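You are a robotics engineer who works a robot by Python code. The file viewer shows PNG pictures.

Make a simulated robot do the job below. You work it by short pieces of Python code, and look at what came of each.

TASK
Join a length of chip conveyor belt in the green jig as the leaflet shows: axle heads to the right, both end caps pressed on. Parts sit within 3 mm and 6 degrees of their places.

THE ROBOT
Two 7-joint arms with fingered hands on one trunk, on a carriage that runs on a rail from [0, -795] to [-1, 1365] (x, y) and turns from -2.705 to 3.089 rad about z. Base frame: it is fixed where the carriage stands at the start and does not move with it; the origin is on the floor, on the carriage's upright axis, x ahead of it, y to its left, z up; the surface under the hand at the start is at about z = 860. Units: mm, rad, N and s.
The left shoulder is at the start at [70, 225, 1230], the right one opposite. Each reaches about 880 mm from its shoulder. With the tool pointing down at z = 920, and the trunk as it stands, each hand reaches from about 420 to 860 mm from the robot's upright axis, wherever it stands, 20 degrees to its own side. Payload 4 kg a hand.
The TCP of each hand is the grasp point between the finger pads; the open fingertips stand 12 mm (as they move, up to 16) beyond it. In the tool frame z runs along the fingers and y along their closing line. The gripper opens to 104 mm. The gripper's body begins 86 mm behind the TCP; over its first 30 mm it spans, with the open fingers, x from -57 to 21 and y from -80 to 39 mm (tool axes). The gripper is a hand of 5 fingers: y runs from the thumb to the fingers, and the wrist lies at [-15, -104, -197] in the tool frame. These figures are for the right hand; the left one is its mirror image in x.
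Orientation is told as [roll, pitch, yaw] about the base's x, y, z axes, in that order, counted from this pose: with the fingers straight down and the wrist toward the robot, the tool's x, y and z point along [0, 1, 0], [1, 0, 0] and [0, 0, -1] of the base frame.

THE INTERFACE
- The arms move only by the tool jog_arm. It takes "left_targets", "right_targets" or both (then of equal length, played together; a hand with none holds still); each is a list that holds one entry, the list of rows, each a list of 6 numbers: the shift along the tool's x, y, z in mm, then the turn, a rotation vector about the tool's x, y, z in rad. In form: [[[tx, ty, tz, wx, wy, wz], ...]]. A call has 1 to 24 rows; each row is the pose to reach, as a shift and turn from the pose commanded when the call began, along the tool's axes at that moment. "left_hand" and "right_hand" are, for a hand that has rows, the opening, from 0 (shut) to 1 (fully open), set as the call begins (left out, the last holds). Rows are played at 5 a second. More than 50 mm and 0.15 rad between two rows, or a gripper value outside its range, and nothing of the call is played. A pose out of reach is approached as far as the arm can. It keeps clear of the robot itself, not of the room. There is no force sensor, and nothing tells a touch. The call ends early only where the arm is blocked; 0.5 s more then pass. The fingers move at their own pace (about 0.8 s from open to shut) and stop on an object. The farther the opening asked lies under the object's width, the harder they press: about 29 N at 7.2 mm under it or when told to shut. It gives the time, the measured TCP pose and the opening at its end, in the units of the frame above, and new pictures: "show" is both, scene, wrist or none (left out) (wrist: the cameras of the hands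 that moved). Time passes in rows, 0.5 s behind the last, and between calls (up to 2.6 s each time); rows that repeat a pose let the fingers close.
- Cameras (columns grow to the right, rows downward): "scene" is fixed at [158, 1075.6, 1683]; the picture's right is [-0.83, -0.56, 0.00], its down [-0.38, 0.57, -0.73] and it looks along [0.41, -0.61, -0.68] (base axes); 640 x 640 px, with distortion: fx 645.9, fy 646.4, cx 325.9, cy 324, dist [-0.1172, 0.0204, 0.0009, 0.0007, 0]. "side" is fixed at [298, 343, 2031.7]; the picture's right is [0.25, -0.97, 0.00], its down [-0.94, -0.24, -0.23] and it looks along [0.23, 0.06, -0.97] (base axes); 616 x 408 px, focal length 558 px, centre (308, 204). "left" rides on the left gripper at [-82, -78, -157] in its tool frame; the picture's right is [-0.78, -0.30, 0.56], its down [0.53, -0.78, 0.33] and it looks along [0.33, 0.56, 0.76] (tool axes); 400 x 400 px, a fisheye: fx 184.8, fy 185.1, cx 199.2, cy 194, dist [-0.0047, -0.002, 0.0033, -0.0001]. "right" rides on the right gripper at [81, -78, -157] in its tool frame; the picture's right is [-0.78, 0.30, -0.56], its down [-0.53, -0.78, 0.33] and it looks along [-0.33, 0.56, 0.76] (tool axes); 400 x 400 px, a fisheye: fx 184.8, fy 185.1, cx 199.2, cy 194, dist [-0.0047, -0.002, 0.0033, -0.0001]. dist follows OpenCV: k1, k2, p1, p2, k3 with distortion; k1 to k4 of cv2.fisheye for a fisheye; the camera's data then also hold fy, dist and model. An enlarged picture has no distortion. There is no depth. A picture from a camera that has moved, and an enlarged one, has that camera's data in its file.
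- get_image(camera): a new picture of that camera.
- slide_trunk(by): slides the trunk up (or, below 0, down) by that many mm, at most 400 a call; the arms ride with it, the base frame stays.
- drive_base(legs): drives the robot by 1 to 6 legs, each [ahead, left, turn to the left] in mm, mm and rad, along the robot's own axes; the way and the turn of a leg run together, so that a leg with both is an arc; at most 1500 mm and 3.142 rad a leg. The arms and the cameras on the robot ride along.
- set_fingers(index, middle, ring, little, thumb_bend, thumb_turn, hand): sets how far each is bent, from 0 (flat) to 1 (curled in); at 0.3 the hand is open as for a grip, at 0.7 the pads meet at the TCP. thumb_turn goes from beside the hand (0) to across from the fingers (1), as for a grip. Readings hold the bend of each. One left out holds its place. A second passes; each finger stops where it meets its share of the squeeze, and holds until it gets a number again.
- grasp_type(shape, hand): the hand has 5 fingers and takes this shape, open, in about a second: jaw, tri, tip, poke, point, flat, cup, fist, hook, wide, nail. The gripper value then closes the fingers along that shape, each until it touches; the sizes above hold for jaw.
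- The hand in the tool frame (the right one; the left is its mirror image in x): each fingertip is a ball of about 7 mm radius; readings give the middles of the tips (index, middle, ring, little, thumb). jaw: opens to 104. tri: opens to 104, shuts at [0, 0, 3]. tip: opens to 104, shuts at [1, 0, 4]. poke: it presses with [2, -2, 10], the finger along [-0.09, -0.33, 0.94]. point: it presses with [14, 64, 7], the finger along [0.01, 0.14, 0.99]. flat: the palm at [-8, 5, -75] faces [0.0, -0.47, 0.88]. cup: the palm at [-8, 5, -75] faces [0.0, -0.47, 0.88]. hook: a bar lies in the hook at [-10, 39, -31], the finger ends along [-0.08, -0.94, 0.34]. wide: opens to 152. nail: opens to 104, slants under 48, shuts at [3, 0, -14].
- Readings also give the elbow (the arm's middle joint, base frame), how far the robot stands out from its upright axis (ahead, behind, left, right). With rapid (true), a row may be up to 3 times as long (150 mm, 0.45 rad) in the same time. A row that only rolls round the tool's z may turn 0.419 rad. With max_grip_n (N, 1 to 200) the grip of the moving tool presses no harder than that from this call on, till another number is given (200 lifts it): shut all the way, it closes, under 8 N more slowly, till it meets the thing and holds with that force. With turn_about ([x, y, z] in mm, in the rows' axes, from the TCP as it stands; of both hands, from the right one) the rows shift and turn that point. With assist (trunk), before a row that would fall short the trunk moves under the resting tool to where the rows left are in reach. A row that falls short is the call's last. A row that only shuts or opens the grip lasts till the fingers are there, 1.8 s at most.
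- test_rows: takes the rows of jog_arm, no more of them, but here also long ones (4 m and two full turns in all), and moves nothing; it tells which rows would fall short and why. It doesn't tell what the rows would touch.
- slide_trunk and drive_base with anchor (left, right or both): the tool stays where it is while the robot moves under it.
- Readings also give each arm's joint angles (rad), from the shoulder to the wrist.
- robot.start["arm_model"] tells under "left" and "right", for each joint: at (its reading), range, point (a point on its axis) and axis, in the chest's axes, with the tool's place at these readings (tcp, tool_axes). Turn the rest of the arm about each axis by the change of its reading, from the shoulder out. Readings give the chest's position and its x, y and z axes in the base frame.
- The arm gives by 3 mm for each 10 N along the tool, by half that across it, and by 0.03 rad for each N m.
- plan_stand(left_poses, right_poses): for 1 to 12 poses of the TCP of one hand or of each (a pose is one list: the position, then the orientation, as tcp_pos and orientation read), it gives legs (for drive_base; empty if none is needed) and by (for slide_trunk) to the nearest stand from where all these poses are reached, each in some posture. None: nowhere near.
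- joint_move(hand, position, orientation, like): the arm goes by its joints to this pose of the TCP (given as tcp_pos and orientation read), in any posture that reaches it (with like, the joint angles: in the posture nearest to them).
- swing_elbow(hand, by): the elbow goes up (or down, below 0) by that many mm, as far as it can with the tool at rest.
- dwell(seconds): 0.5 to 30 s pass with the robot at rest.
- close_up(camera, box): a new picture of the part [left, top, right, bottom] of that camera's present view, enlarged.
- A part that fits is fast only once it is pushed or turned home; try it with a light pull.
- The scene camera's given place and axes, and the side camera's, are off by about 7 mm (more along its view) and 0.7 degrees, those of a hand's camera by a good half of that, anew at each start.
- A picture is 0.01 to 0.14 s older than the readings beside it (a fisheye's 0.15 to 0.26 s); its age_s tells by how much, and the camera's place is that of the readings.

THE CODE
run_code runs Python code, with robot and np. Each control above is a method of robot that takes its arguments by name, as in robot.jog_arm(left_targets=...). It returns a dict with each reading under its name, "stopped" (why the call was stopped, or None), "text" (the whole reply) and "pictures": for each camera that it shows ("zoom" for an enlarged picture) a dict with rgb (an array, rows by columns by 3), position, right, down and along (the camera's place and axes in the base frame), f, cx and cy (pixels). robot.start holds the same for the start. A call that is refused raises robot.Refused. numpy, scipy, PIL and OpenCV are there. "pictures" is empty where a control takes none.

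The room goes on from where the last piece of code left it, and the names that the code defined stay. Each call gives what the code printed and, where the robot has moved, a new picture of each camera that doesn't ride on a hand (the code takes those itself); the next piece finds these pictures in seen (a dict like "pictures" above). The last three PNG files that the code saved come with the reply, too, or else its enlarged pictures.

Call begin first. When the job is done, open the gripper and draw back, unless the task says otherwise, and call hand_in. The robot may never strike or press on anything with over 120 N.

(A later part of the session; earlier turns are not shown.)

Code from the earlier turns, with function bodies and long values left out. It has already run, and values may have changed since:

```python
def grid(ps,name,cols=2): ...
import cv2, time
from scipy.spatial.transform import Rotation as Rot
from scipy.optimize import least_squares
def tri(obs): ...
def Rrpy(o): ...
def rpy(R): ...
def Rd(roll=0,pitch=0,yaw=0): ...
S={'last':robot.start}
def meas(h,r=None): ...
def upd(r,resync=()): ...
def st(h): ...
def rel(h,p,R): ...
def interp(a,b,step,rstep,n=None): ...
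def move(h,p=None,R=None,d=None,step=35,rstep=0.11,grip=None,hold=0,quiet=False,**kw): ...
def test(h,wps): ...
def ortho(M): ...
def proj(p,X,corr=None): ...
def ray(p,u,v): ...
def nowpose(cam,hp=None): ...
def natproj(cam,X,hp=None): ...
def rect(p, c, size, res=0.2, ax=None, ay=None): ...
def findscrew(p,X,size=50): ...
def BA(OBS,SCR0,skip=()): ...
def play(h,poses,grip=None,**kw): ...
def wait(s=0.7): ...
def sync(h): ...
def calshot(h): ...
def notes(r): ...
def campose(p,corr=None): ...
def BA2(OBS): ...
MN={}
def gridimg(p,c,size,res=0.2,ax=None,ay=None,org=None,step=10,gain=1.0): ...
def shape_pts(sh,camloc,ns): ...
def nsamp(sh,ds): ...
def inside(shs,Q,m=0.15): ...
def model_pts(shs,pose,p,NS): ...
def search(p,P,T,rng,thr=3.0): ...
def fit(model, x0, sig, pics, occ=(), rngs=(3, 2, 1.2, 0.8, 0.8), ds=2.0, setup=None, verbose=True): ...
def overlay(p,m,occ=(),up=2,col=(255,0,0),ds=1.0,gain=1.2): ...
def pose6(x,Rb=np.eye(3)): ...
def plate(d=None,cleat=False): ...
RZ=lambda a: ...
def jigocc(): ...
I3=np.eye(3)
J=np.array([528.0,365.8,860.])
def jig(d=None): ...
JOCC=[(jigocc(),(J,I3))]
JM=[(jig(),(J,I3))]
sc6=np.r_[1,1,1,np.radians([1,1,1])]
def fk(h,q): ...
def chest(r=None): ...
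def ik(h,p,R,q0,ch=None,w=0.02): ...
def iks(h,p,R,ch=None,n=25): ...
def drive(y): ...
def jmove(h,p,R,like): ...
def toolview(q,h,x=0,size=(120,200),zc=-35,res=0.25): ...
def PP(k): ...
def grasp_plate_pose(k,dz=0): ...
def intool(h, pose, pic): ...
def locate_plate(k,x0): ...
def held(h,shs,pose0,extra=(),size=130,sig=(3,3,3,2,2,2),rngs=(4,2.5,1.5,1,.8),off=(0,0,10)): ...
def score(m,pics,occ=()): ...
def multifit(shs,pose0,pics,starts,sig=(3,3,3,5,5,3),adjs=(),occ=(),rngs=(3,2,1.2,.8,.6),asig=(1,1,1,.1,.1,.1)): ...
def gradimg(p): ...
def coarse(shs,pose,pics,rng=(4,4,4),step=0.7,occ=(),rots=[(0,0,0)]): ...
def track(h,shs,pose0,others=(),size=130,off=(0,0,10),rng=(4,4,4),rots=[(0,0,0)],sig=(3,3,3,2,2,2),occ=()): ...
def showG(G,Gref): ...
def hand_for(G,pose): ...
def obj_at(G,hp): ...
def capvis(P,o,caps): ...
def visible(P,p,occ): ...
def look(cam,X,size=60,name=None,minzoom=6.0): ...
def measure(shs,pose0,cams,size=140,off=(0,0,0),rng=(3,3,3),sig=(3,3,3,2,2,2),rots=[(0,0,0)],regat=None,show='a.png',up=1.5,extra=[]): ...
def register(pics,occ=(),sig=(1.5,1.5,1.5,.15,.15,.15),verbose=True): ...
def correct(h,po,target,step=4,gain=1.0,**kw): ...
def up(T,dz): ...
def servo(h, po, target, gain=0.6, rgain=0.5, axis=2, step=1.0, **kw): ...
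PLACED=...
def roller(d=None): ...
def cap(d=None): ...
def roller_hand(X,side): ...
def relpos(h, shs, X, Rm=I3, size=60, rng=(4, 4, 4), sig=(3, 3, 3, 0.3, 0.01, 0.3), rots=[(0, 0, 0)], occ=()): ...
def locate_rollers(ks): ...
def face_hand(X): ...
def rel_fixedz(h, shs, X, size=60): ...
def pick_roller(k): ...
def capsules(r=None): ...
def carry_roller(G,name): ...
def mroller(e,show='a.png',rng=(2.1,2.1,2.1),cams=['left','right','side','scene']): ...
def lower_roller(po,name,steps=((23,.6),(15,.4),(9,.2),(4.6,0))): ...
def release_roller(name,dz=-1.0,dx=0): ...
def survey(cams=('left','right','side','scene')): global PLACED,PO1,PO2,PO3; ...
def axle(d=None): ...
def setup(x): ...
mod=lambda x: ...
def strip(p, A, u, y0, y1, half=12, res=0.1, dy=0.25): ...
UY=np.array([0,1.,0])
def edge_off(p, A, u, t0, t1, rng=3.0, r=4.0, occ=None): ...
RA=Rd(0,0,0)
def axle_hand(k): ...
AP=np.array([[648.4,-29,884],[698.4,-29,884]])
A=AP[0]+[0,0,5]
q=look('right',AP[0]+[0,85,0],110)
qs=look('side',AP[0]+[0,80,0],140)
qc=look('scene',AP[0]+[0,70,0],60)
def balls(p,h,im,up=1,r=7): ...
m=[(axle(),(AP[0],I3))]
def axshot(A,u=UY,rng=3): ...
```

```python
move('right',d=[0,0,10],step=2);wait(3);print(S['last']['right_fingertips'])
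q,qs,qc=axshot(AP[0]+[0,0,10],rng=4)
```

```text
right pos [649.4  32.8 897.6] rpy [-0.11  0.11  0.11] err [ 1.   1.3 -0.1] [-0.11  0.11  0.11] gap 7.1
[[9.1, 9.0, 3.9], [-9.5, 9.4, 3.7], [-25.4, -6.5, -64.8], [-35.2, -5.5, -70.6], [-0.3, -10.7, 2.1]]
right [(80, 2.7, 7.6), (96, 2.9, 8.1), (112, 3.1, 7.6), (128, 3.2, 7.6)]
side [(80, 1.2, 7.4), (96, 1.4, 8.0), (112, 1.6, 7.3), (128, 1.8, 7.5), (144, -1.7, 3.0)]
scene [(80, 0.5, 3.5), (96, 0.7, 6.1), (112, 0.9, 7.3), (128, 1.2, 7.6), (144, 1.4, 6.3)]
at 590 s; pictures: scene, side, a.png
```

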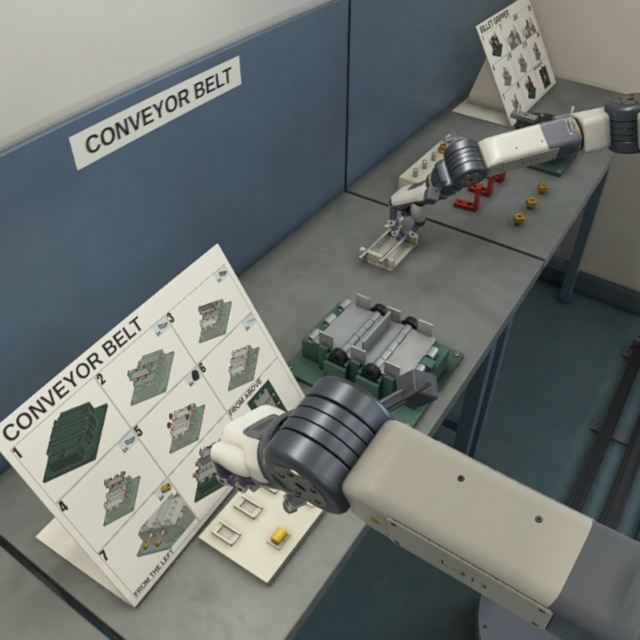

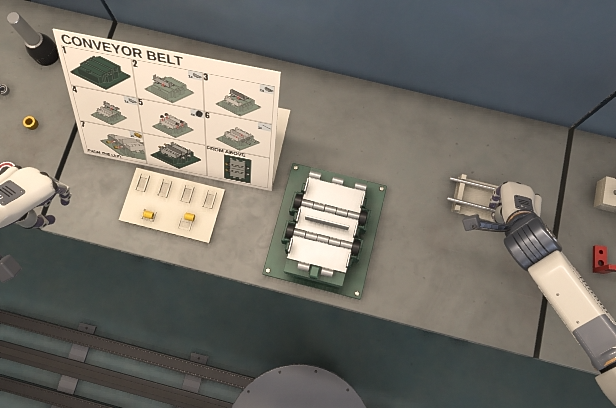

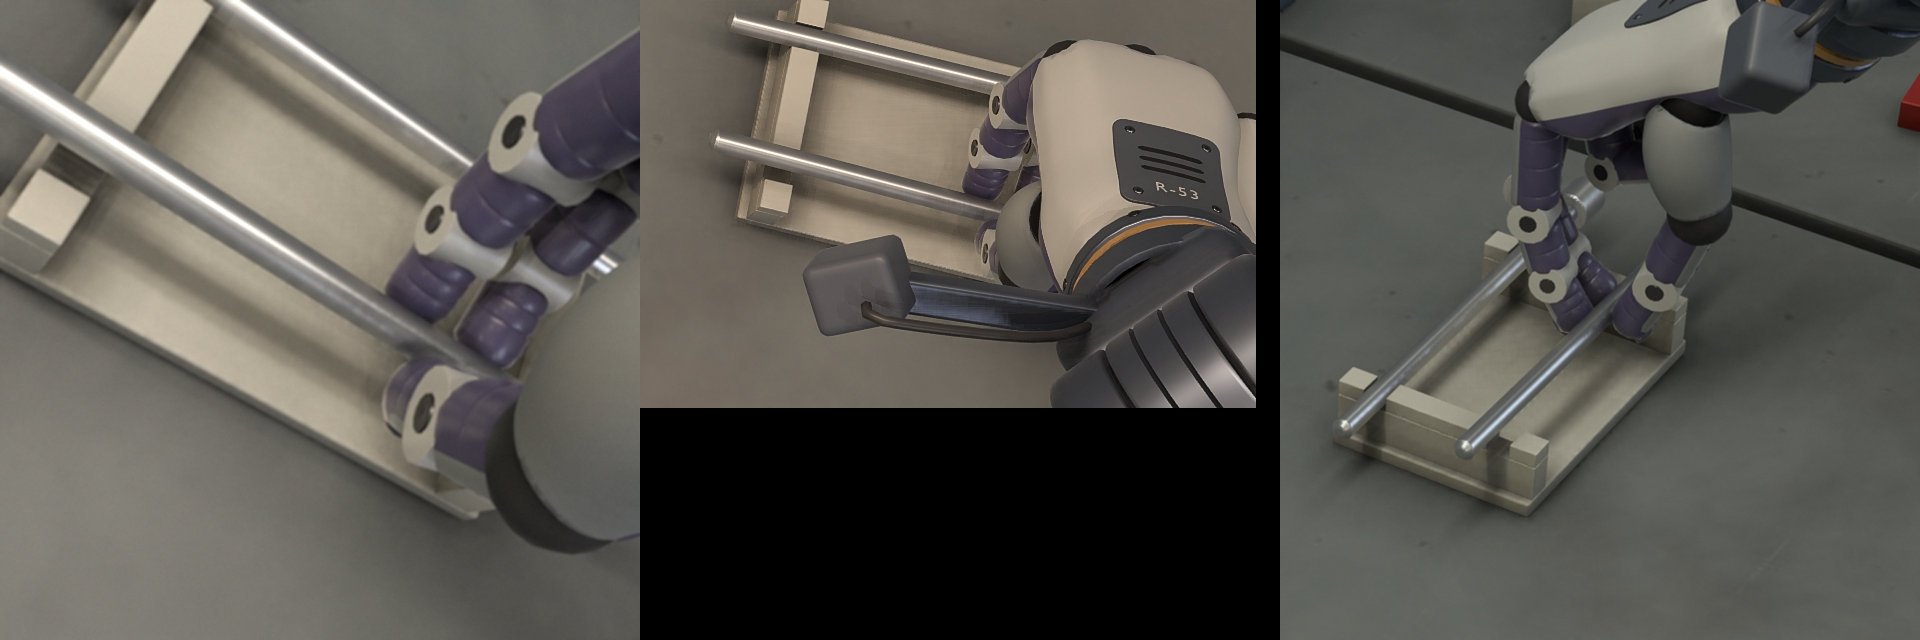

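```python
hp,R=meas('right'); GA=(R.T@(np.array([648.4+0.3,-30.3,894])-hp),R.T@np.array([0.011,1,0]))
HF=J+[31.4,0,60.3]; HN=J+[-31.2,0,60.3]
def ax_now():
    hp,R=meas('right'); u=R@GA[1]; return hp+R@GA[0],u/np.linalg.norm(u)
move('right',d=[0,0,50],step=8)
tgtA=HF+[0,-74.4-25-165.3,0]
Rn=Rd(0,0,0.6)
move('right',tgtA-Rn@GA[0]+[0,0,25],Rn,step=12);move('right',d=[0,0,-25],step=6)
test('left',[(np.array([430,560,1080]),Rd(0,-15,0)),(np.array([460,430,1010]),Rd(0,-28,0))])
```

```text
right pos [647.6  31.7 947.2] rpy [-0.11  0.11  0.11] err [-0.8  0.2 -0.5] [-0.11  0.11  0.11] gap 7.4
right pos [560.1 163.9 948.9] rpy [-0.17  0.06  0.29] err [ 0.54 -0.3  -0.63] [-0.17  0.06 -0.31] gap 7.2
right pos [558.8 164.2 925.2] rpy [-0.11  0.    0.34] err [-0.76  0.    0.67] [-0.11 -0.   -0.26] gap 7.7
left hand would fall short: row 1, 2 (row 1: joint 4 at its end (1 is at the shoulder); short by 55.0 mm and 0.105 rad; another posture of the arm reaches the last pose; with assist the robot looks for a place from which the rows are in reach)
left fingertips at the last pose, as now bent (base frame): [[477.0, 431.0, 1015.0], [433.0, 439.0, 1049.0], [427.0, 455.0, 1055.0], [423.0, 467.0, 1061.0], [443.0, 430.0, 998.0]]
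at 597 s; pictures: scene, side
```

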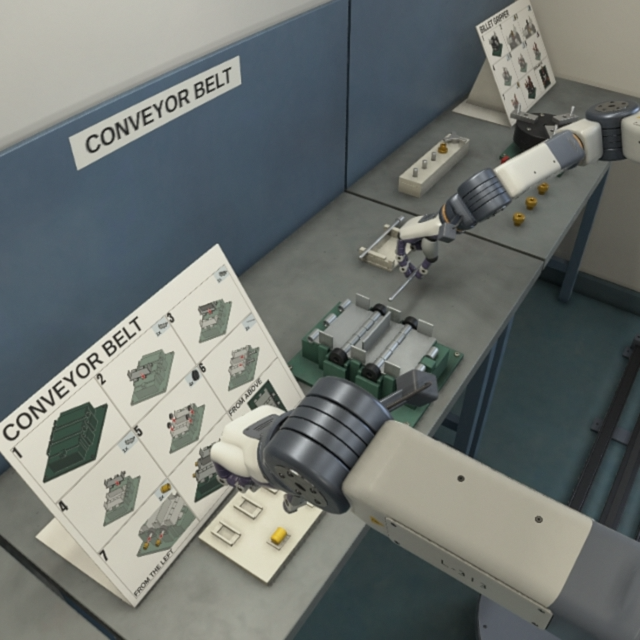

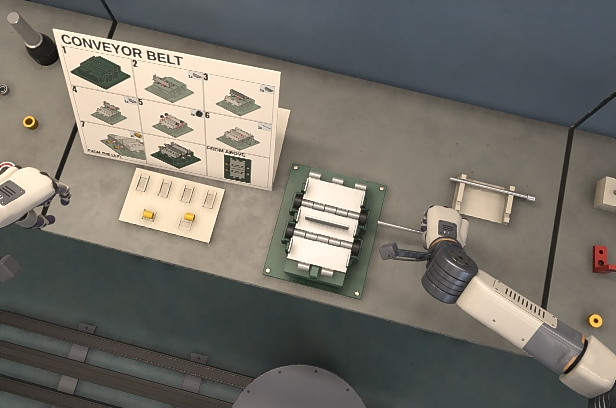

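```python
wait(1)
A,u=ax_now();print(A-J,u)
def axviews(A,u,cams):
    V={}
    for c in cams:
        V[c]=[look(c,A+u*125,105 if c in MN else 60)]
        if c=='right': V[c].append(look(c,A+u*175,70))
        if c in MN: print(' ',c,register(V[c]+[look(c,J+[a,-30,40],150) for a in(-60,60)],occ=PLACED,verbose=False))
    return V
V=axviews(A,u,['right','side','scene'])
def strips(V,A,u,t0=70,t1=195,name='a.png'):
    ims=[]
    for c in V:
        im,t,s,n=strip(V[c][0],A,u,t0,t1,half=10,res=.1,dy=.1);im=im.copy()
        for v in(-4,0,4): im[int((v+10)/.1),::10]=(255,0,0)
        for v in range(int(t0),int(t1),5): im[:10,int((v-t0)/.1)]=(255,255,0);cv2.putText(im,str(v),(int((v-t0)/.1)+2,20),0,.4,(255,255,0))
        cv2.putText(im,c+str(np.round(n,2)),(5,190),0,.5,(0,255,255));ims.append(im)
        print(c,n,[ (t,)+tuple(np.round(e[:2],1).tolist()) for t in range(76,160,14) for e in [edge_off(V[c][0],A,u,t,t+14,rng=3.5)] if e])
    grid(ims,name,1)
strips(V,A,u)
test('left',[(np.array([450,700,1030]),Rd(0,0,-20)),(np.array([480,560,1010]),Rd(0,-10,-10)),(np.array([490,440,1000]),Rd(0,-25,0))])
```

```text
[  30.46 -264.7    60.8 ] [0.01 1.   0.  ]
  right [-2.63  0.72  1.61  0.09 -0.07  0.04  0.4 ]
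right [ 0.89 -0.01  0.46] [(76, 0.4, 3.4), (90, 0.4, 5.7), (104, 0.4, 6.2), (118, 0.4, 6.3), (132, 0.5, 5.8), (146, 0.3, 4.5)]
side [ 0.97 -0.01  0.23] [(76, 0.2, 6.6), (90, -0.0, 6.7), (104, -0.2, 6.8), (118, -0.3, 6.9), (132, -0.5, 6.4), (146, -0.6, 5.1)]
scene [ 0.88 -0.01  0.47] [(76, 0.6, 5.3), (90, 0.7, 3.2), (104, 2.8, 2.8), (118, 0.9, 3.8), (132, 3.0, 2.5), (146, 1.0, 4.1)]
every row is in reach
left fingertips at the last pose, as now bent (base frame): [[507.0, 441.0, 1004.0], [465.0, 450.0, 1041.0], [459.0, 466.0, 1046.0], [455.0, 478.0, 1052.0], [473.0, 441.0, 989.0]]
at 598 s; pictures: scene, side, a.png
```

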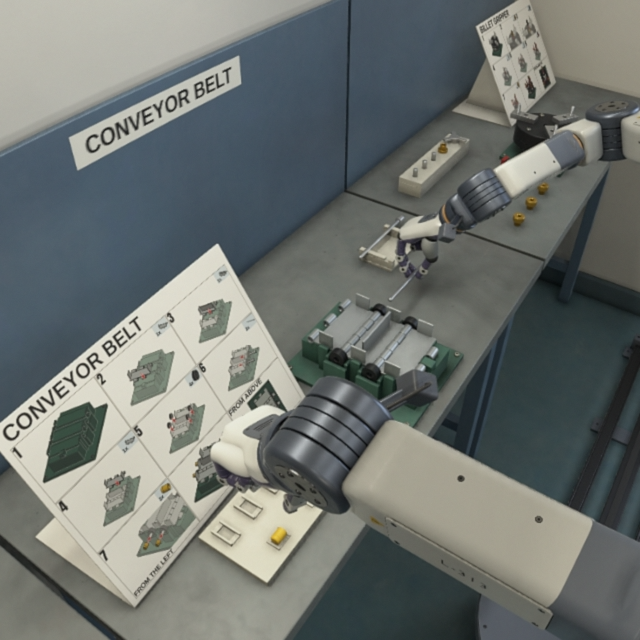

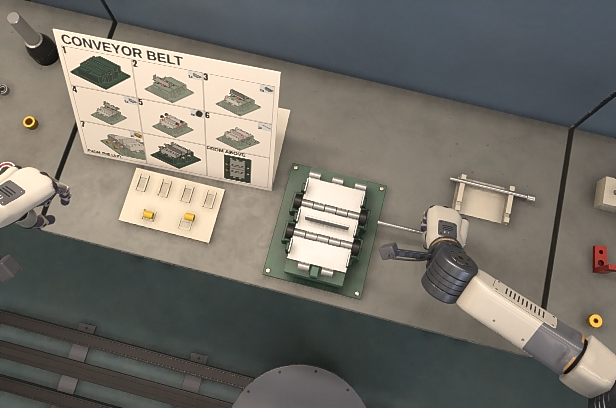

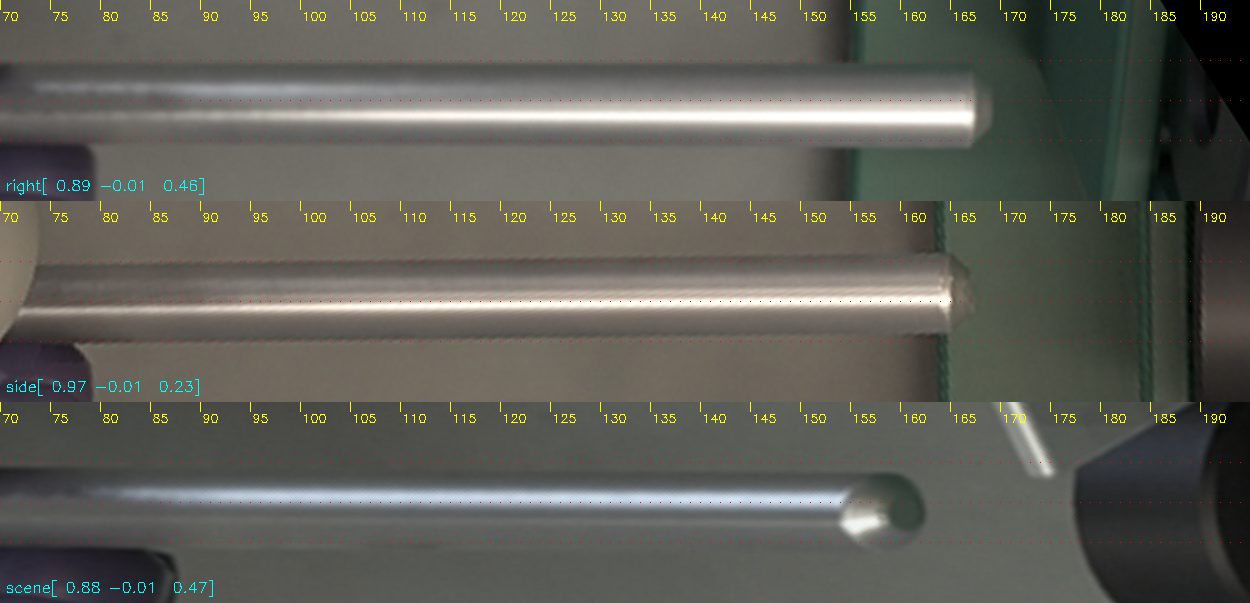

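```python
move('left',[450,700,1030],Rd(0,0,-20),quiet=True);move('left',[480,560,1010],Rd(0,-10,-10),quiet=True);move('left',[490,440,1000],Rd(0,-25,0));wait(1)
def fitline(V,A,u,t0=76,t1=160,rng=3.0,occ=None,prior=(3,3,.05,.05),verbose=True):
    # unknown: offsets (x,z) at t=120 and slopes
    rows=[]
    for c in V:
        for t in np.arange(t0,t1-7,9):
            e=edge_off(V[c][0],A,u,t,t+9,rng=rng,occ=occ)
            if e and e[1]>3: rows.append((e[2][0],e[2][2],t+4.5-120,e[0],min(e[1],7)/7,c))
    M=np.array([r[:5] for r in rows])
    f=lambda x:np.r_[((x[0]+x[2]*M[:,2])*M[:,0]+(x[1]+x[3]*M[:,2])*M[:,1]-M[:,3])*M[:,4]/.2,x/np.array(prior)*.3]
    x=least_squares(f,np.zeros(4),loss='soft_l1').x;x=least_squares(f,x,loss='cauchy').x
    if verbose:
        r=f(x)[:len(M)]*.2/M[:,4]
        for c in V: print('   ',c,np.array([r[i] for i in range(len(M)) if rows[i][5]==c]))
    u2=u+np.array([x[2],0,x[3]]);u2/=np.linalg.norm(u2);C=A+u*120+np.array([x[0],0,x[1]])
    return C-u2*120,u2
T=A+u*166.5+[-2.4,0,7.2];G0=A+u*60;u=(T-G0)/np.linalg.norm(T-G0);A=T-u*165.3
V=axviews(A,u,['right','side','left','scene'])
A,u=fitline(V,A,u);print('tip',A+u*165.3-J,'slope deg',np.degrees(u[[0,2]]))
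strips(V,A,u)
```

```text
left pos [487.4 441.2 999.4] rpy [  0.17 -25.1    0.17] err [-2.6  1.2 -0.6] [ 0.16 -0.1   0.24] gap 23.2
  right [-2.67  1.02  1.83  0.08 -0.05  0.02  0.41]
  left [ 3.36 -1.71 -1.3   0.21  0.01 -0.09  0.46]
    right [0.44 0.46 0.49 0.52 0.54 0.57 0.59 0.62 0.54]
    side [-0.03 -0.05 -0.07 -0.08  0.   -0.02 -0.03 -0.05 -0.07]
    left [-0.13 -0.18  0.16  0.01 -0.04  0.01 -0.04 -0.09 -0.14]
    scene [ 0.03 -0.64  0.08 -2.2  -2.08]
tip [ 29.85 -98.14  65.79] slope deg [-0.66  2.39]
right [ 0.89 -0.01  0.46] [(76, -0.4, 5.2), (90, -0.5, 5.9), (104, -0.5, 6.3), (118, -0.5, 6.3), (132, -0.6, 6.1), (146, -0.6, 4.7)]
side [0.97 0.   0.23] [(76, 0.1, 6.6), (90, 0.1, 6.7), (104, -0.0, 6.8), (118, -0.0, 6.8), (132, -0.0, 6.5), (146, -0.0, 5.2)]
left [ 0.66 -0.02  0.75] [(76, 0.1, 6.1), (90, -0.2, 4.1), (104, -0.1, 5.0), (118, -0.0, 5.5), (132, 0.1, 4.9), (146, 0.1, 4.7)]
scene [ 0.88 -0.01  0.47] [(76, -0.1, 5.2), (90, -0.1, 3.6), (104, 2.1, 2.9)]
at 604 s; pictures: scene, side, a.png
```

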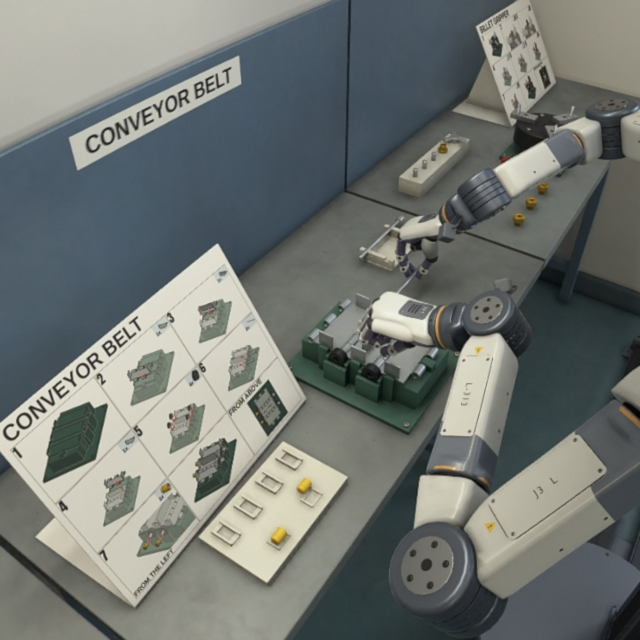

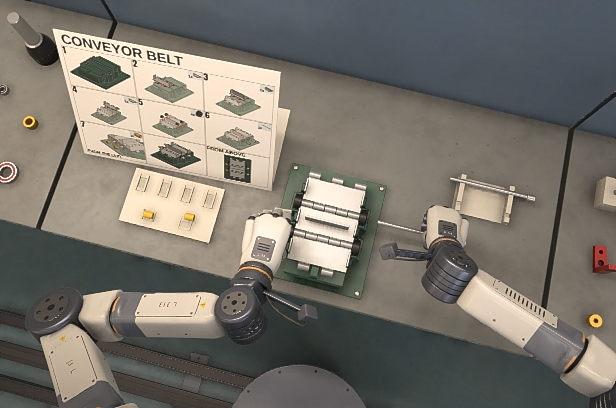

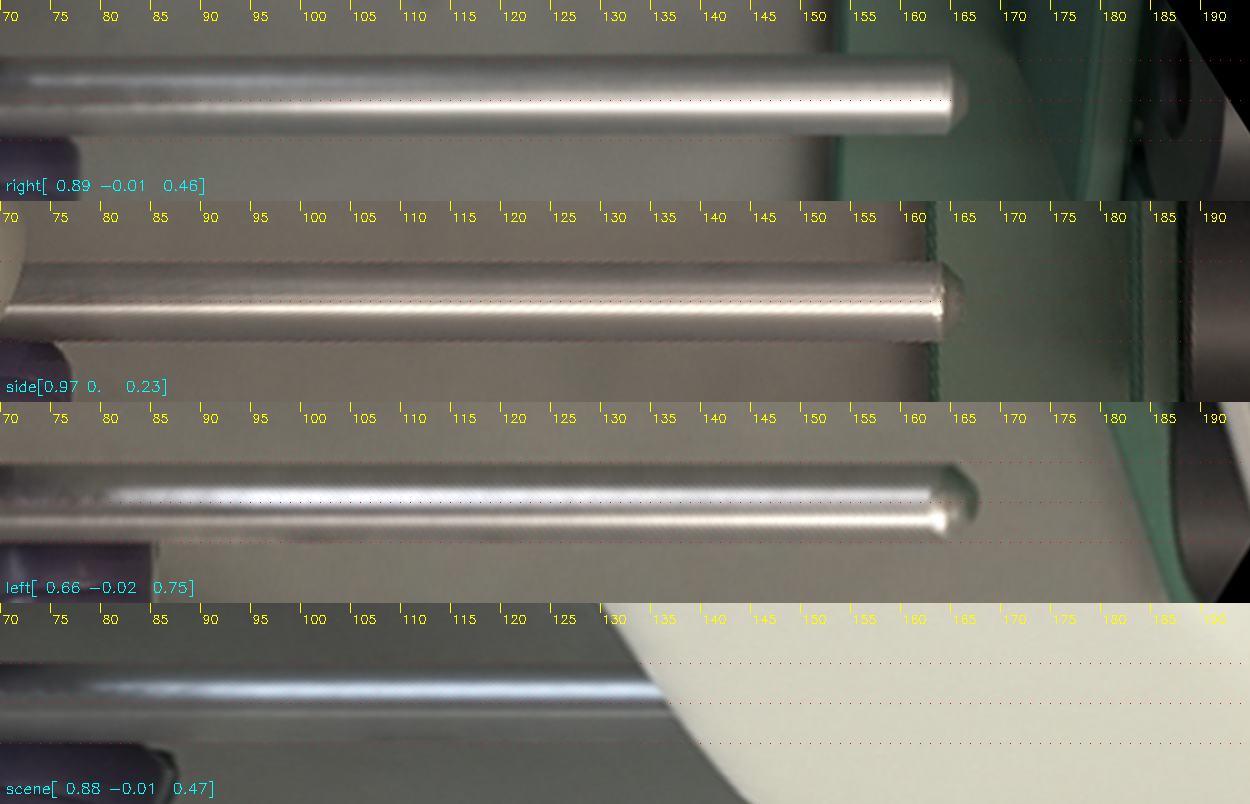

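```python
def register2(pics,sig=(1.5,1.5,1.5,.15,.15,.15),occ=()):
    for p in pics: p['adj']=np.zeros(6)
    allsh=jig()+[(s[0],tuple(po[0]-J+po[1]@np.array(s[1],float)),s[2]) for shs,po in PLACED for s in shs]
    po,s=coarse(allsh,(J,I3),pics,(4,4,4),step=0.8,occ=JOCC+list(occ))
    def setup(x):
        for p in pics: p['adj']=x*sc6
    m=JM+PLACED
    x=fit(lambda x:m,np.r_[J-po[0],0,0,0],sig,pics,occ=JOCC+list(occ),setup=setup,ds=3.5,rngs=(1.3,.9,.6),verbose=False)
    return np.r_[x,score(m,pics,JOCC+list(occ))]
def axviews(A,u,cams):
    V={}
    for c in cams:
        V[c]=[look(c,A+u*125,105 if c in MN else 60)]
        if c in MN:
            V[c]+=[look(c,J+[a,-55,50],110) for a in(-55,55)]+[look(c,J+[0,20,50],170)]
            print(' ',c,register2(V[c]))
    return V
t=time.time();V=axviews(A,u,['right','side','left','scene']);print(time.time()-t)
A,u=fitline(V,A,u);print('tip',A+u*165.3-J,'slope deg',np.degrees(u[[0,2]]))
grid([overlay(p,JM+PLACED+[(axle(),(A,Rot.align_vectors([u],[UY])[0].as_matrix()))],occ=JOCC,up=1.5,ds=2) for c in('left','right') for p in V[c][:3]],'a.png',3)
```

```text
right [-1.23  1.23 -0.16  0.09 -0.08  0.02  0.39]
  left [ 0.96 -1.5   0.09  0.17  0.03  0.02  0.57]
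36.00294041633606
    right [-0.06 -0.07  0.01 -0.   -0.02 -0.03 -0.05  0.03 -0.08]
    side [ 0.01 -0.   -0.02  0.06  0.05  0.03  0.01 -0.   -0.02]
    left [-0.   -0.11  0.07  0.16  0.05  0.04  0.03 -0.09  0.  ]
    scene [ 0.03 -0.78  0.   -2.11]
tip [ 29.96 -98.14  65.14] slope deg [-0.76  2.38]
at 604 s; pictures: a.png
```

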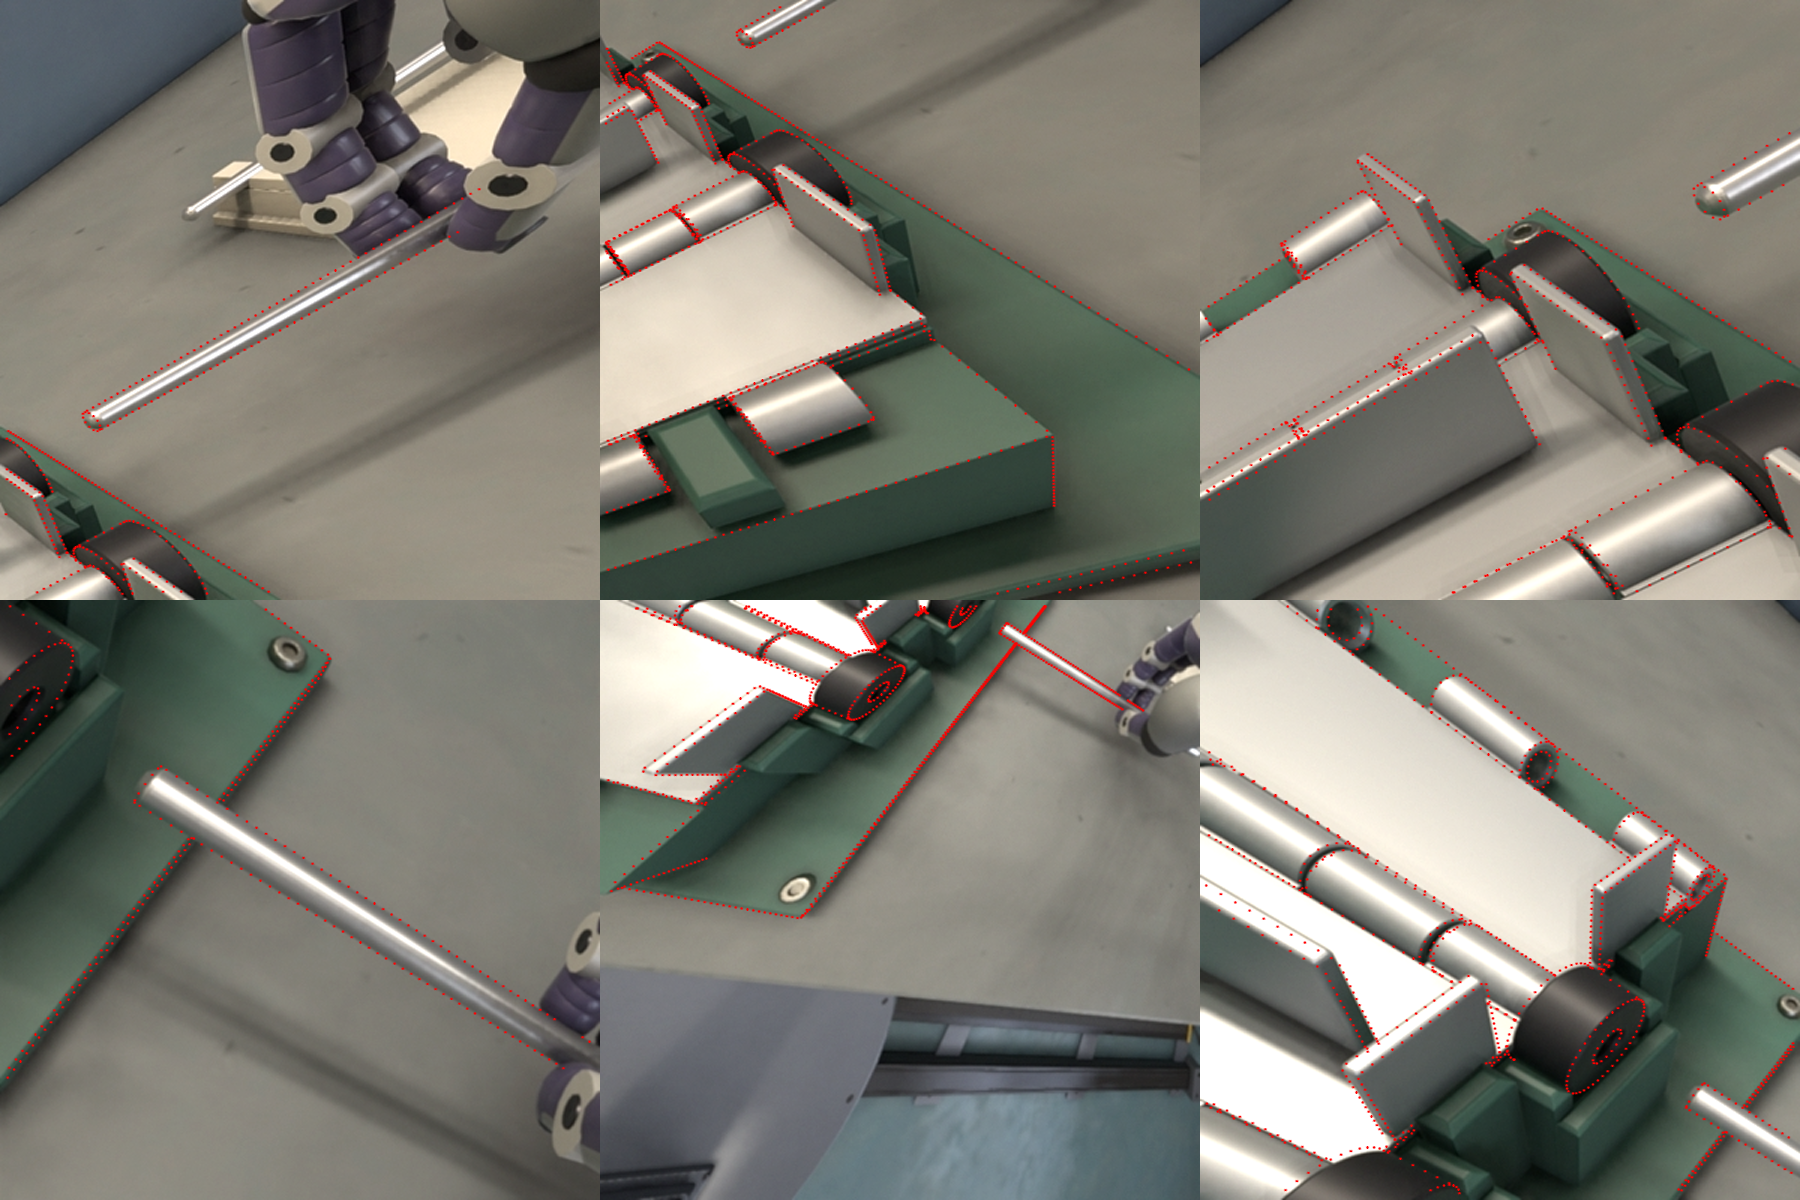

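```python
def Ru(u): return Rot.align_vectors([u],[UY])[0].as_matrix()
def ax_servo(A,u,tipT,gain=1.0,rgain=1.0,step=1.5,ut=UY):
    tip=A+u*165.3
    po=(tip,Ru(u));e=servo('right',po,(tipT,Ru(ut)),gain=gain,rgain=rgain,axis=1,step=step)
    u2=e[1]@UY;return e[0]-u2*165.3,u2
def ax_meas(A,u,cams=('right','side','left'),t1=160,verbose=False,show=True,occ=None):
    V=axviews(A,u,cams);A,u=fitline(V,A,u,verbose=verbose,t1=t1,occ=occ);print('tip',A+u*165.3-J,'slope deg',np.degrees(u[[0,2]]))
    if show:
        ims=[]
        for c in V:
            im,t,s,n=strip(V[c][0],A,u,70,195,half=10,res=.1,dy=.1);im=im.copy()
            for v in(-4,0,4): im[int((v+10)/.1),::10]=(255,0,0)
            for v in range(70,195,5): im[:10,int((v-70)/.1)]=(255,255,0);cv2.putText(im,str(v),(int((v-70)/.1)+2,20),0,.4,(255,255,0))
            ims.append(im)
        grid(ims,'a.png',1)
    return A,u,V
A=A+u*1.0
A,u=ax_servo(A,u,HF+[0,-74.4-8,0.2])
A,u,V=ax_meas(A,u,verbose=True)
wait(4)
A,u,V=ax_meas(A,u,verbose=True)
```

```text
right [-1.49  0.43  0.14  0.02 -0.19 -0.1   0.44]
  left [ 1.01 -1.71  0.07  0.16  0.03  0.01  0.57]
    right [0.1  0.12 0.15 0.08 0.11 0.14 0.16 0.09 0.12]
    side [-0.05 -0.01 -0.08 -0.05 -0.01 -0.08 -0.05 -0.11 -0.08]
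    left [-0.11  0.02 -0.05 -0.02 -0.09 -0.07 -0.04 -0.01 -0.08]
tip [ 30.39 -82.4   60.09] slope deg [-0.37 -0.28]
  right [-1.45  0.12  0.06  0.08 -0.17 -0.08  0.44]
  left [ 1.01 -1.74  0.06  0.17  0.03  0.01  0.57]
    right [0.11 0.15 0.09 0.14 0.08 0.13 0.17 0.02 0.06]
    side [-0.06 -0.03 -0.   -0.08 -0.05 -0.02 -0.09 -0.16 -0.03]
    left [-0.1   0.02 -0.05 -0.03 -0.01 -0.09 -0.07 -0.04 -0.02]
tip [ 32.71 -82.44  56.93] slope deg [ 0.9  -2.14]
at 611 s; pictures: scene, side, a.png
```

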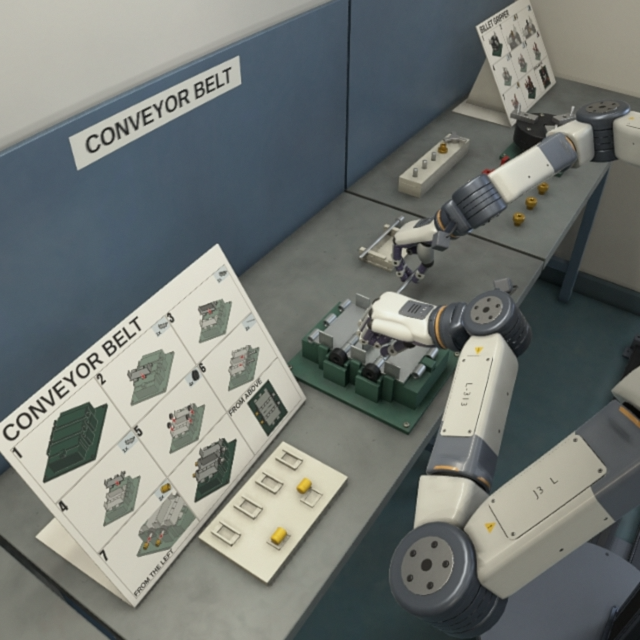

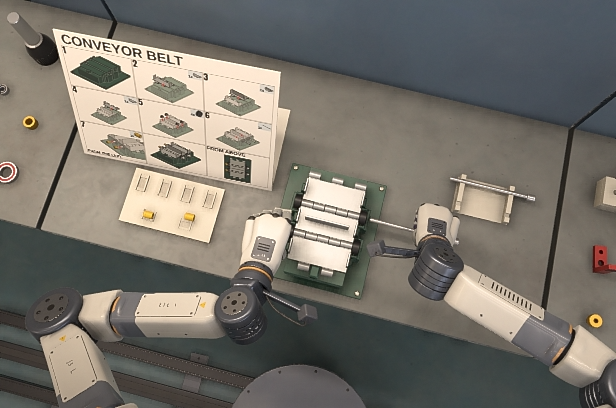

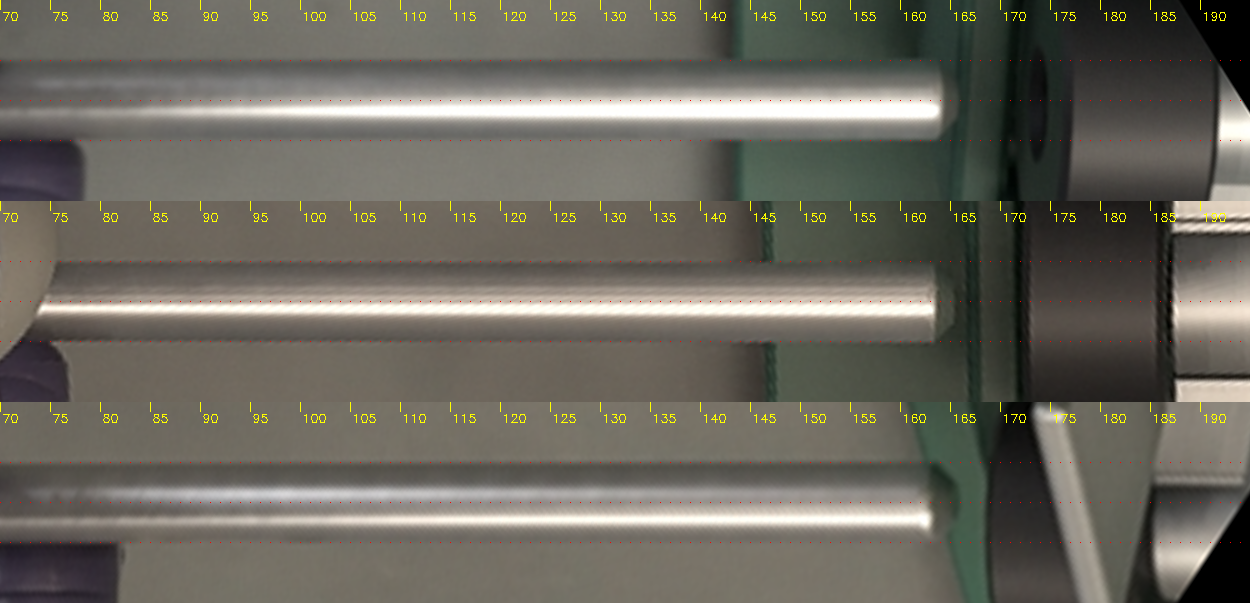

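```python
LC=campose(V['left'][0])
def fixcam(p,C):
    p['adj']=None;o,R=campose(p);p['adj']=np.r_[C[0]-o,Rot.from_matrix(C[1]@R.T).as_rotvec()];return p
def fast(A,u,t0=76,t1=160,occ=None,rng=4):
    V={'side':[look('side',A+u*125,60)],'left':[fixcam(look('left',A+u*125,105),LC)]}
    A,u=fitline(V,A,u,verbose=False,t0=t0,t1=t1,occ=occ,rng=rng);print(S['last']['clock'],'tip',A+u*165.3-J,'slope',np.degrees(u[[0,2]]),'at grip',(A+u*60-J)[[0,2]]);return A,u,V
for i in range(10):
    wait(0.6);A,u,Vf=fast(A,u)
print(S['last']['right_fingertips'])
grid([Vf['side'][0],Vf['left'][0]],'a.png')
```

```text
611.8 tip [ 31.71 -82.42  57.35] slope [ 0.17 -1.83] at grip [31.4  60.72]
612.4 tip [ 31.7  -82.43  57.32] slope [ 0.17 -1.9 ] at grip [31.39 60.81]
613.0 tip [ 31.7  -82.42  57.34] slope [ 0.16 -1.85] at grip [31.41 60.75]
613.6 tip [ 31.69 -82.43  57.31] slope [ 0.16 -1.92] at grip [31.4  60.84]
614.2 tip [ 31.61 -82.42  57.4 ] slope [ 0.09 -1.82] at grip [31.45 60.74]
614.8 tip [ 31.63 -82.42  57.36] slope [ 0.13 -1.89] at grip [31.4  60.84]
615.4 tip [ 31.6  -82.42  57.41] slope [ 0.1  -1.83] at grip [31.42 60.76]
616.0 tip [ 31.69 -82.42  57.34] slope [ 0.17 -1.86] at grip [31.39 60.75]
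616.6 tip [ 23.49 -82.54  61.52] slope [-4.42  0.58] at grip [31.61 60.46]
617.2 tip [ 24.22 -82.51  60.73] slope [-4.02  0.22] at grip [31.61 60.32]
[[8.3, 8.2, 4.0], [-7.2, 9.9, 4.1], [-25.4, -6.5, -64.8], [-35.2, -5.5, -70.6], [-1.2, -9.8, 2.2]]
at 617 s; pictures: scene, side, a.png
```

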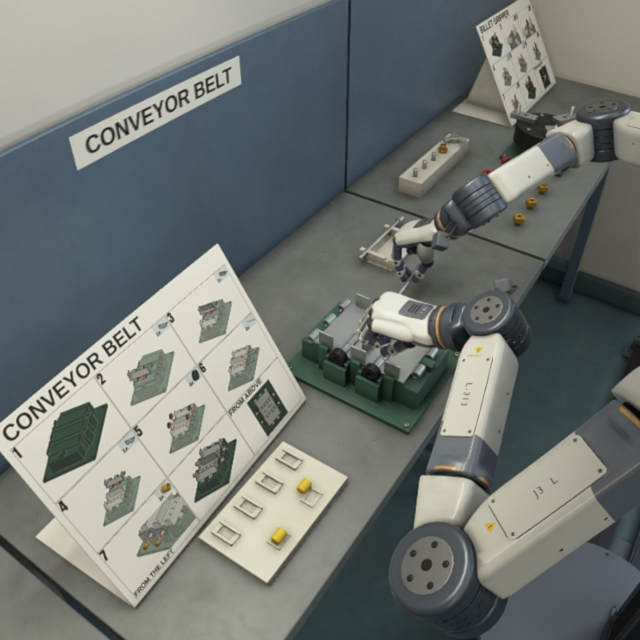

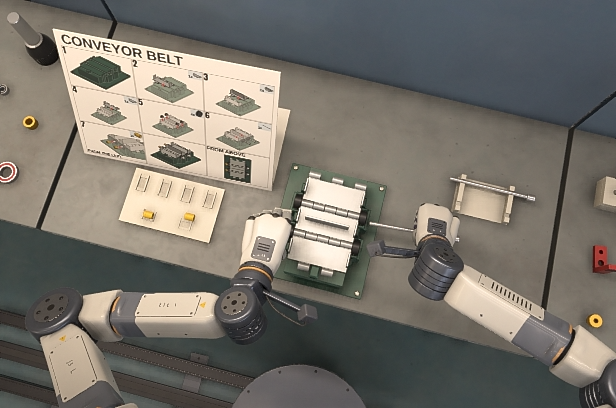

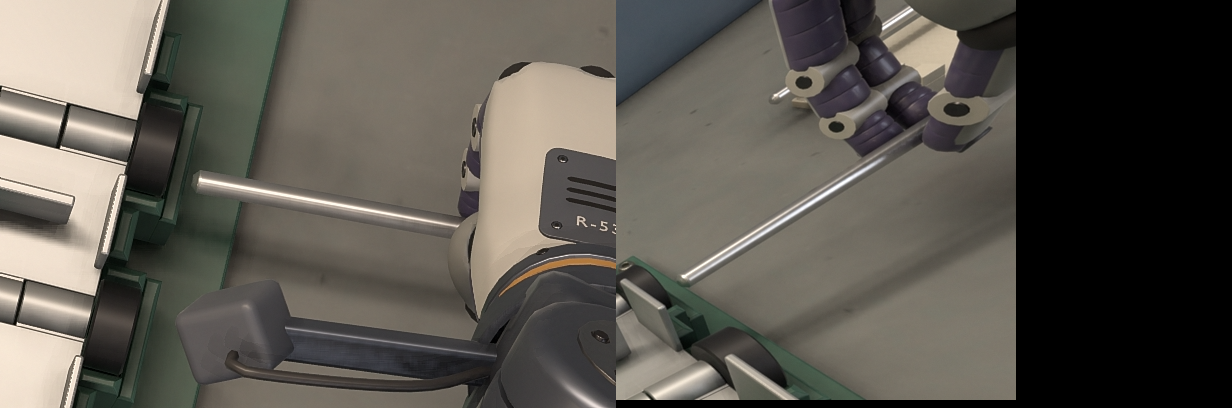

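```python
A,u,V=fast(A,u)
qr=look('right',A+u*120,120); qs=look('scene',A+u*120,90)
grid([V['side'][0],V['left'][0],qr,qs],'a.png',2)
print([p['rgb'].shape for p in (V['side'][0],V['left'][0],qr,qs)])
```

```text
617.2 tip [ 24.23 -82.51  60.7 ] slope [-4.01  0.18] at grip [31.6  60.37]
[(408, 616, 3), (400, 400, 3), (400, 400, 3), (640, 640, 3)]
at 617 s; pictures: a.png
```

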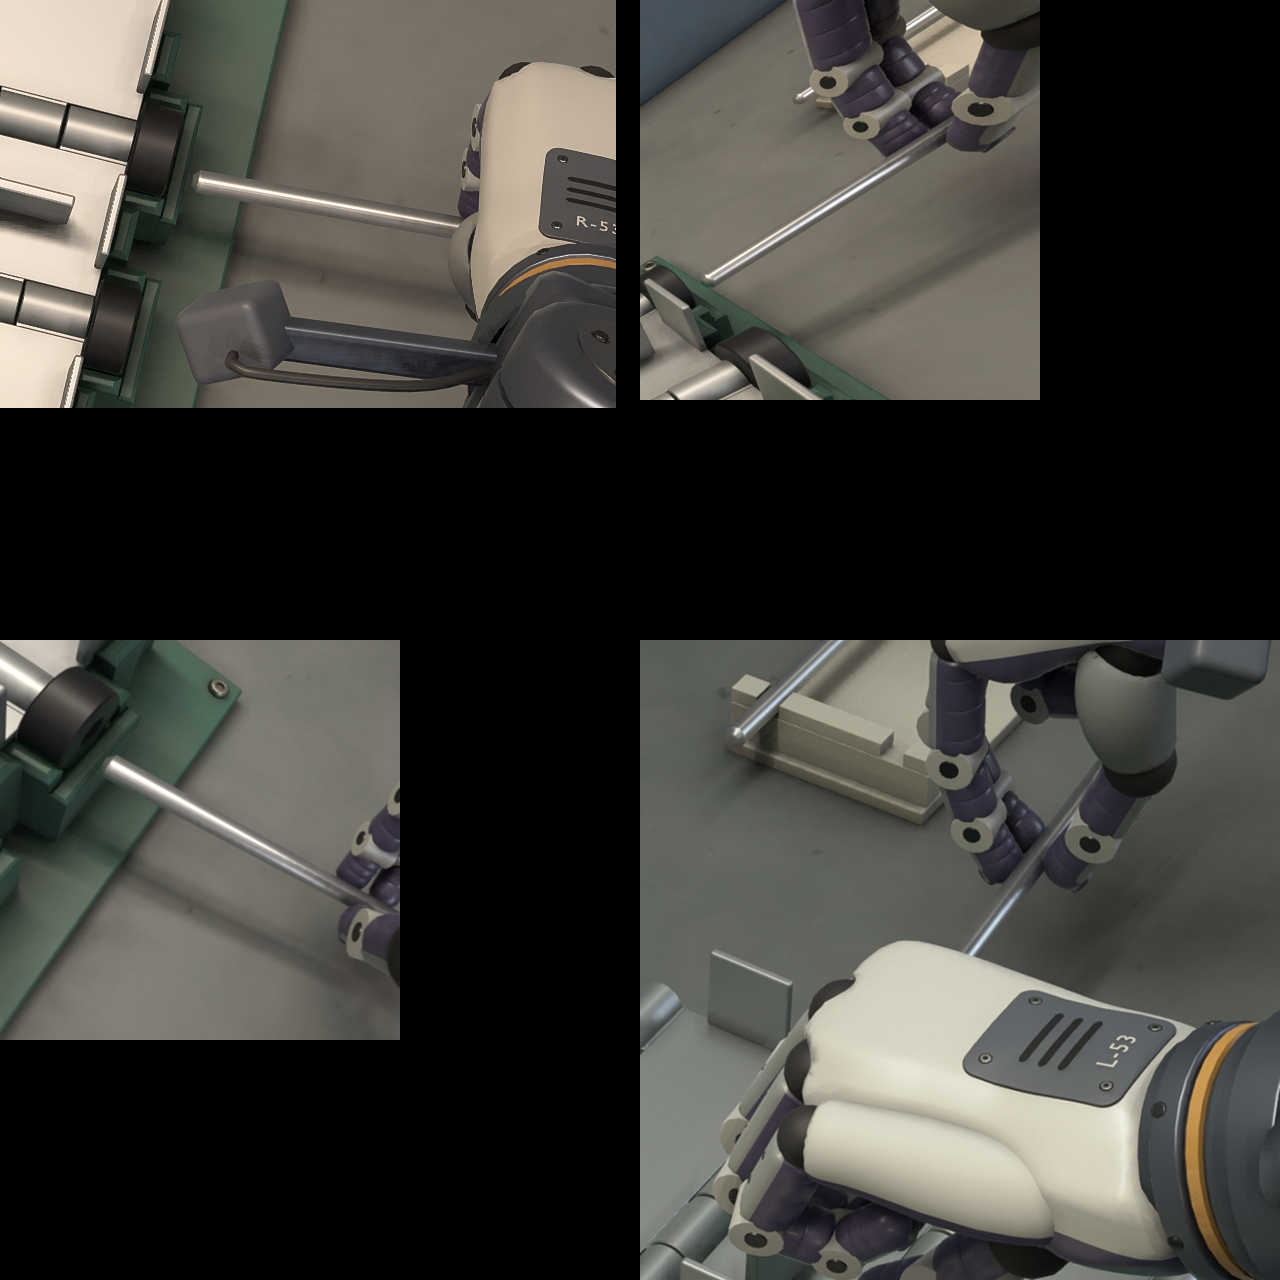

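```python
def fast2(A,u,t0=76,t1=160,occ=None,tg=60,wide=9):
    V={'side':[look('side',A+u*(t0+t1)/2,60)],'left':[fixcam(look('left',A+u*(t0+t1)/2,105),LC)]}
    G=A+u*tg;best=None
    for sx in np.radians(np.arange(-6,6.1,1.5)):
        for sz in np.radians([-1.5,0,1.5]):
            u2=u+np.array([sx,0,sz]);u2/=np.linalg.norm(u2);A2=G-u2*tg;sc=0
            for c in V:
                for t in (t1-14,t1-34):
                    e=edge_off(V[c][0],A2,u2,t,t+12,rng=1.6,occ=occ)
                    if e: sc+=e[1]
            if best is None or sc>best[0]: best=(sc,A2,u2)
    A,u=fitline(V,best[1],best[2],verbose=False,t0=t0,t1=t1,occ=occ,rng=2.5)
    A,u=fitline(V,A,u,verbose=False,t0=t0,t1=t1,occ=occ,rng=1.5)
    print(S['last']['clock'],'sc %.1f'%best[0],'tip',A+u*165.3-J,'slope',np.degrees(u[[0,2]]),'at grip',(A+u*tg-J)[[0,2]],np.array(S['last']['right_fingertips'])[[0,1,4],1]);return A,u,V
import time
t_=time.time()
A,u=ax_servo(A,u,HF+[0,-79,0],step=2.5)
A,u,V=fast2(A,u);print(time.time()-t_)
qr=look('right',A+u*150,60)
grid([V['side'][0],V['left'][0],qr],'a.png',3)
```

```text
619.3 sc 18.7 tip [ 34.38 -79.05  59.26] slope [ 1.8  -0.61] at grip [31.08 60.38] [  8.2   9.1 -10. ]
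4.375085353851318
at 619 s; pictures: scene, side, a.png
```

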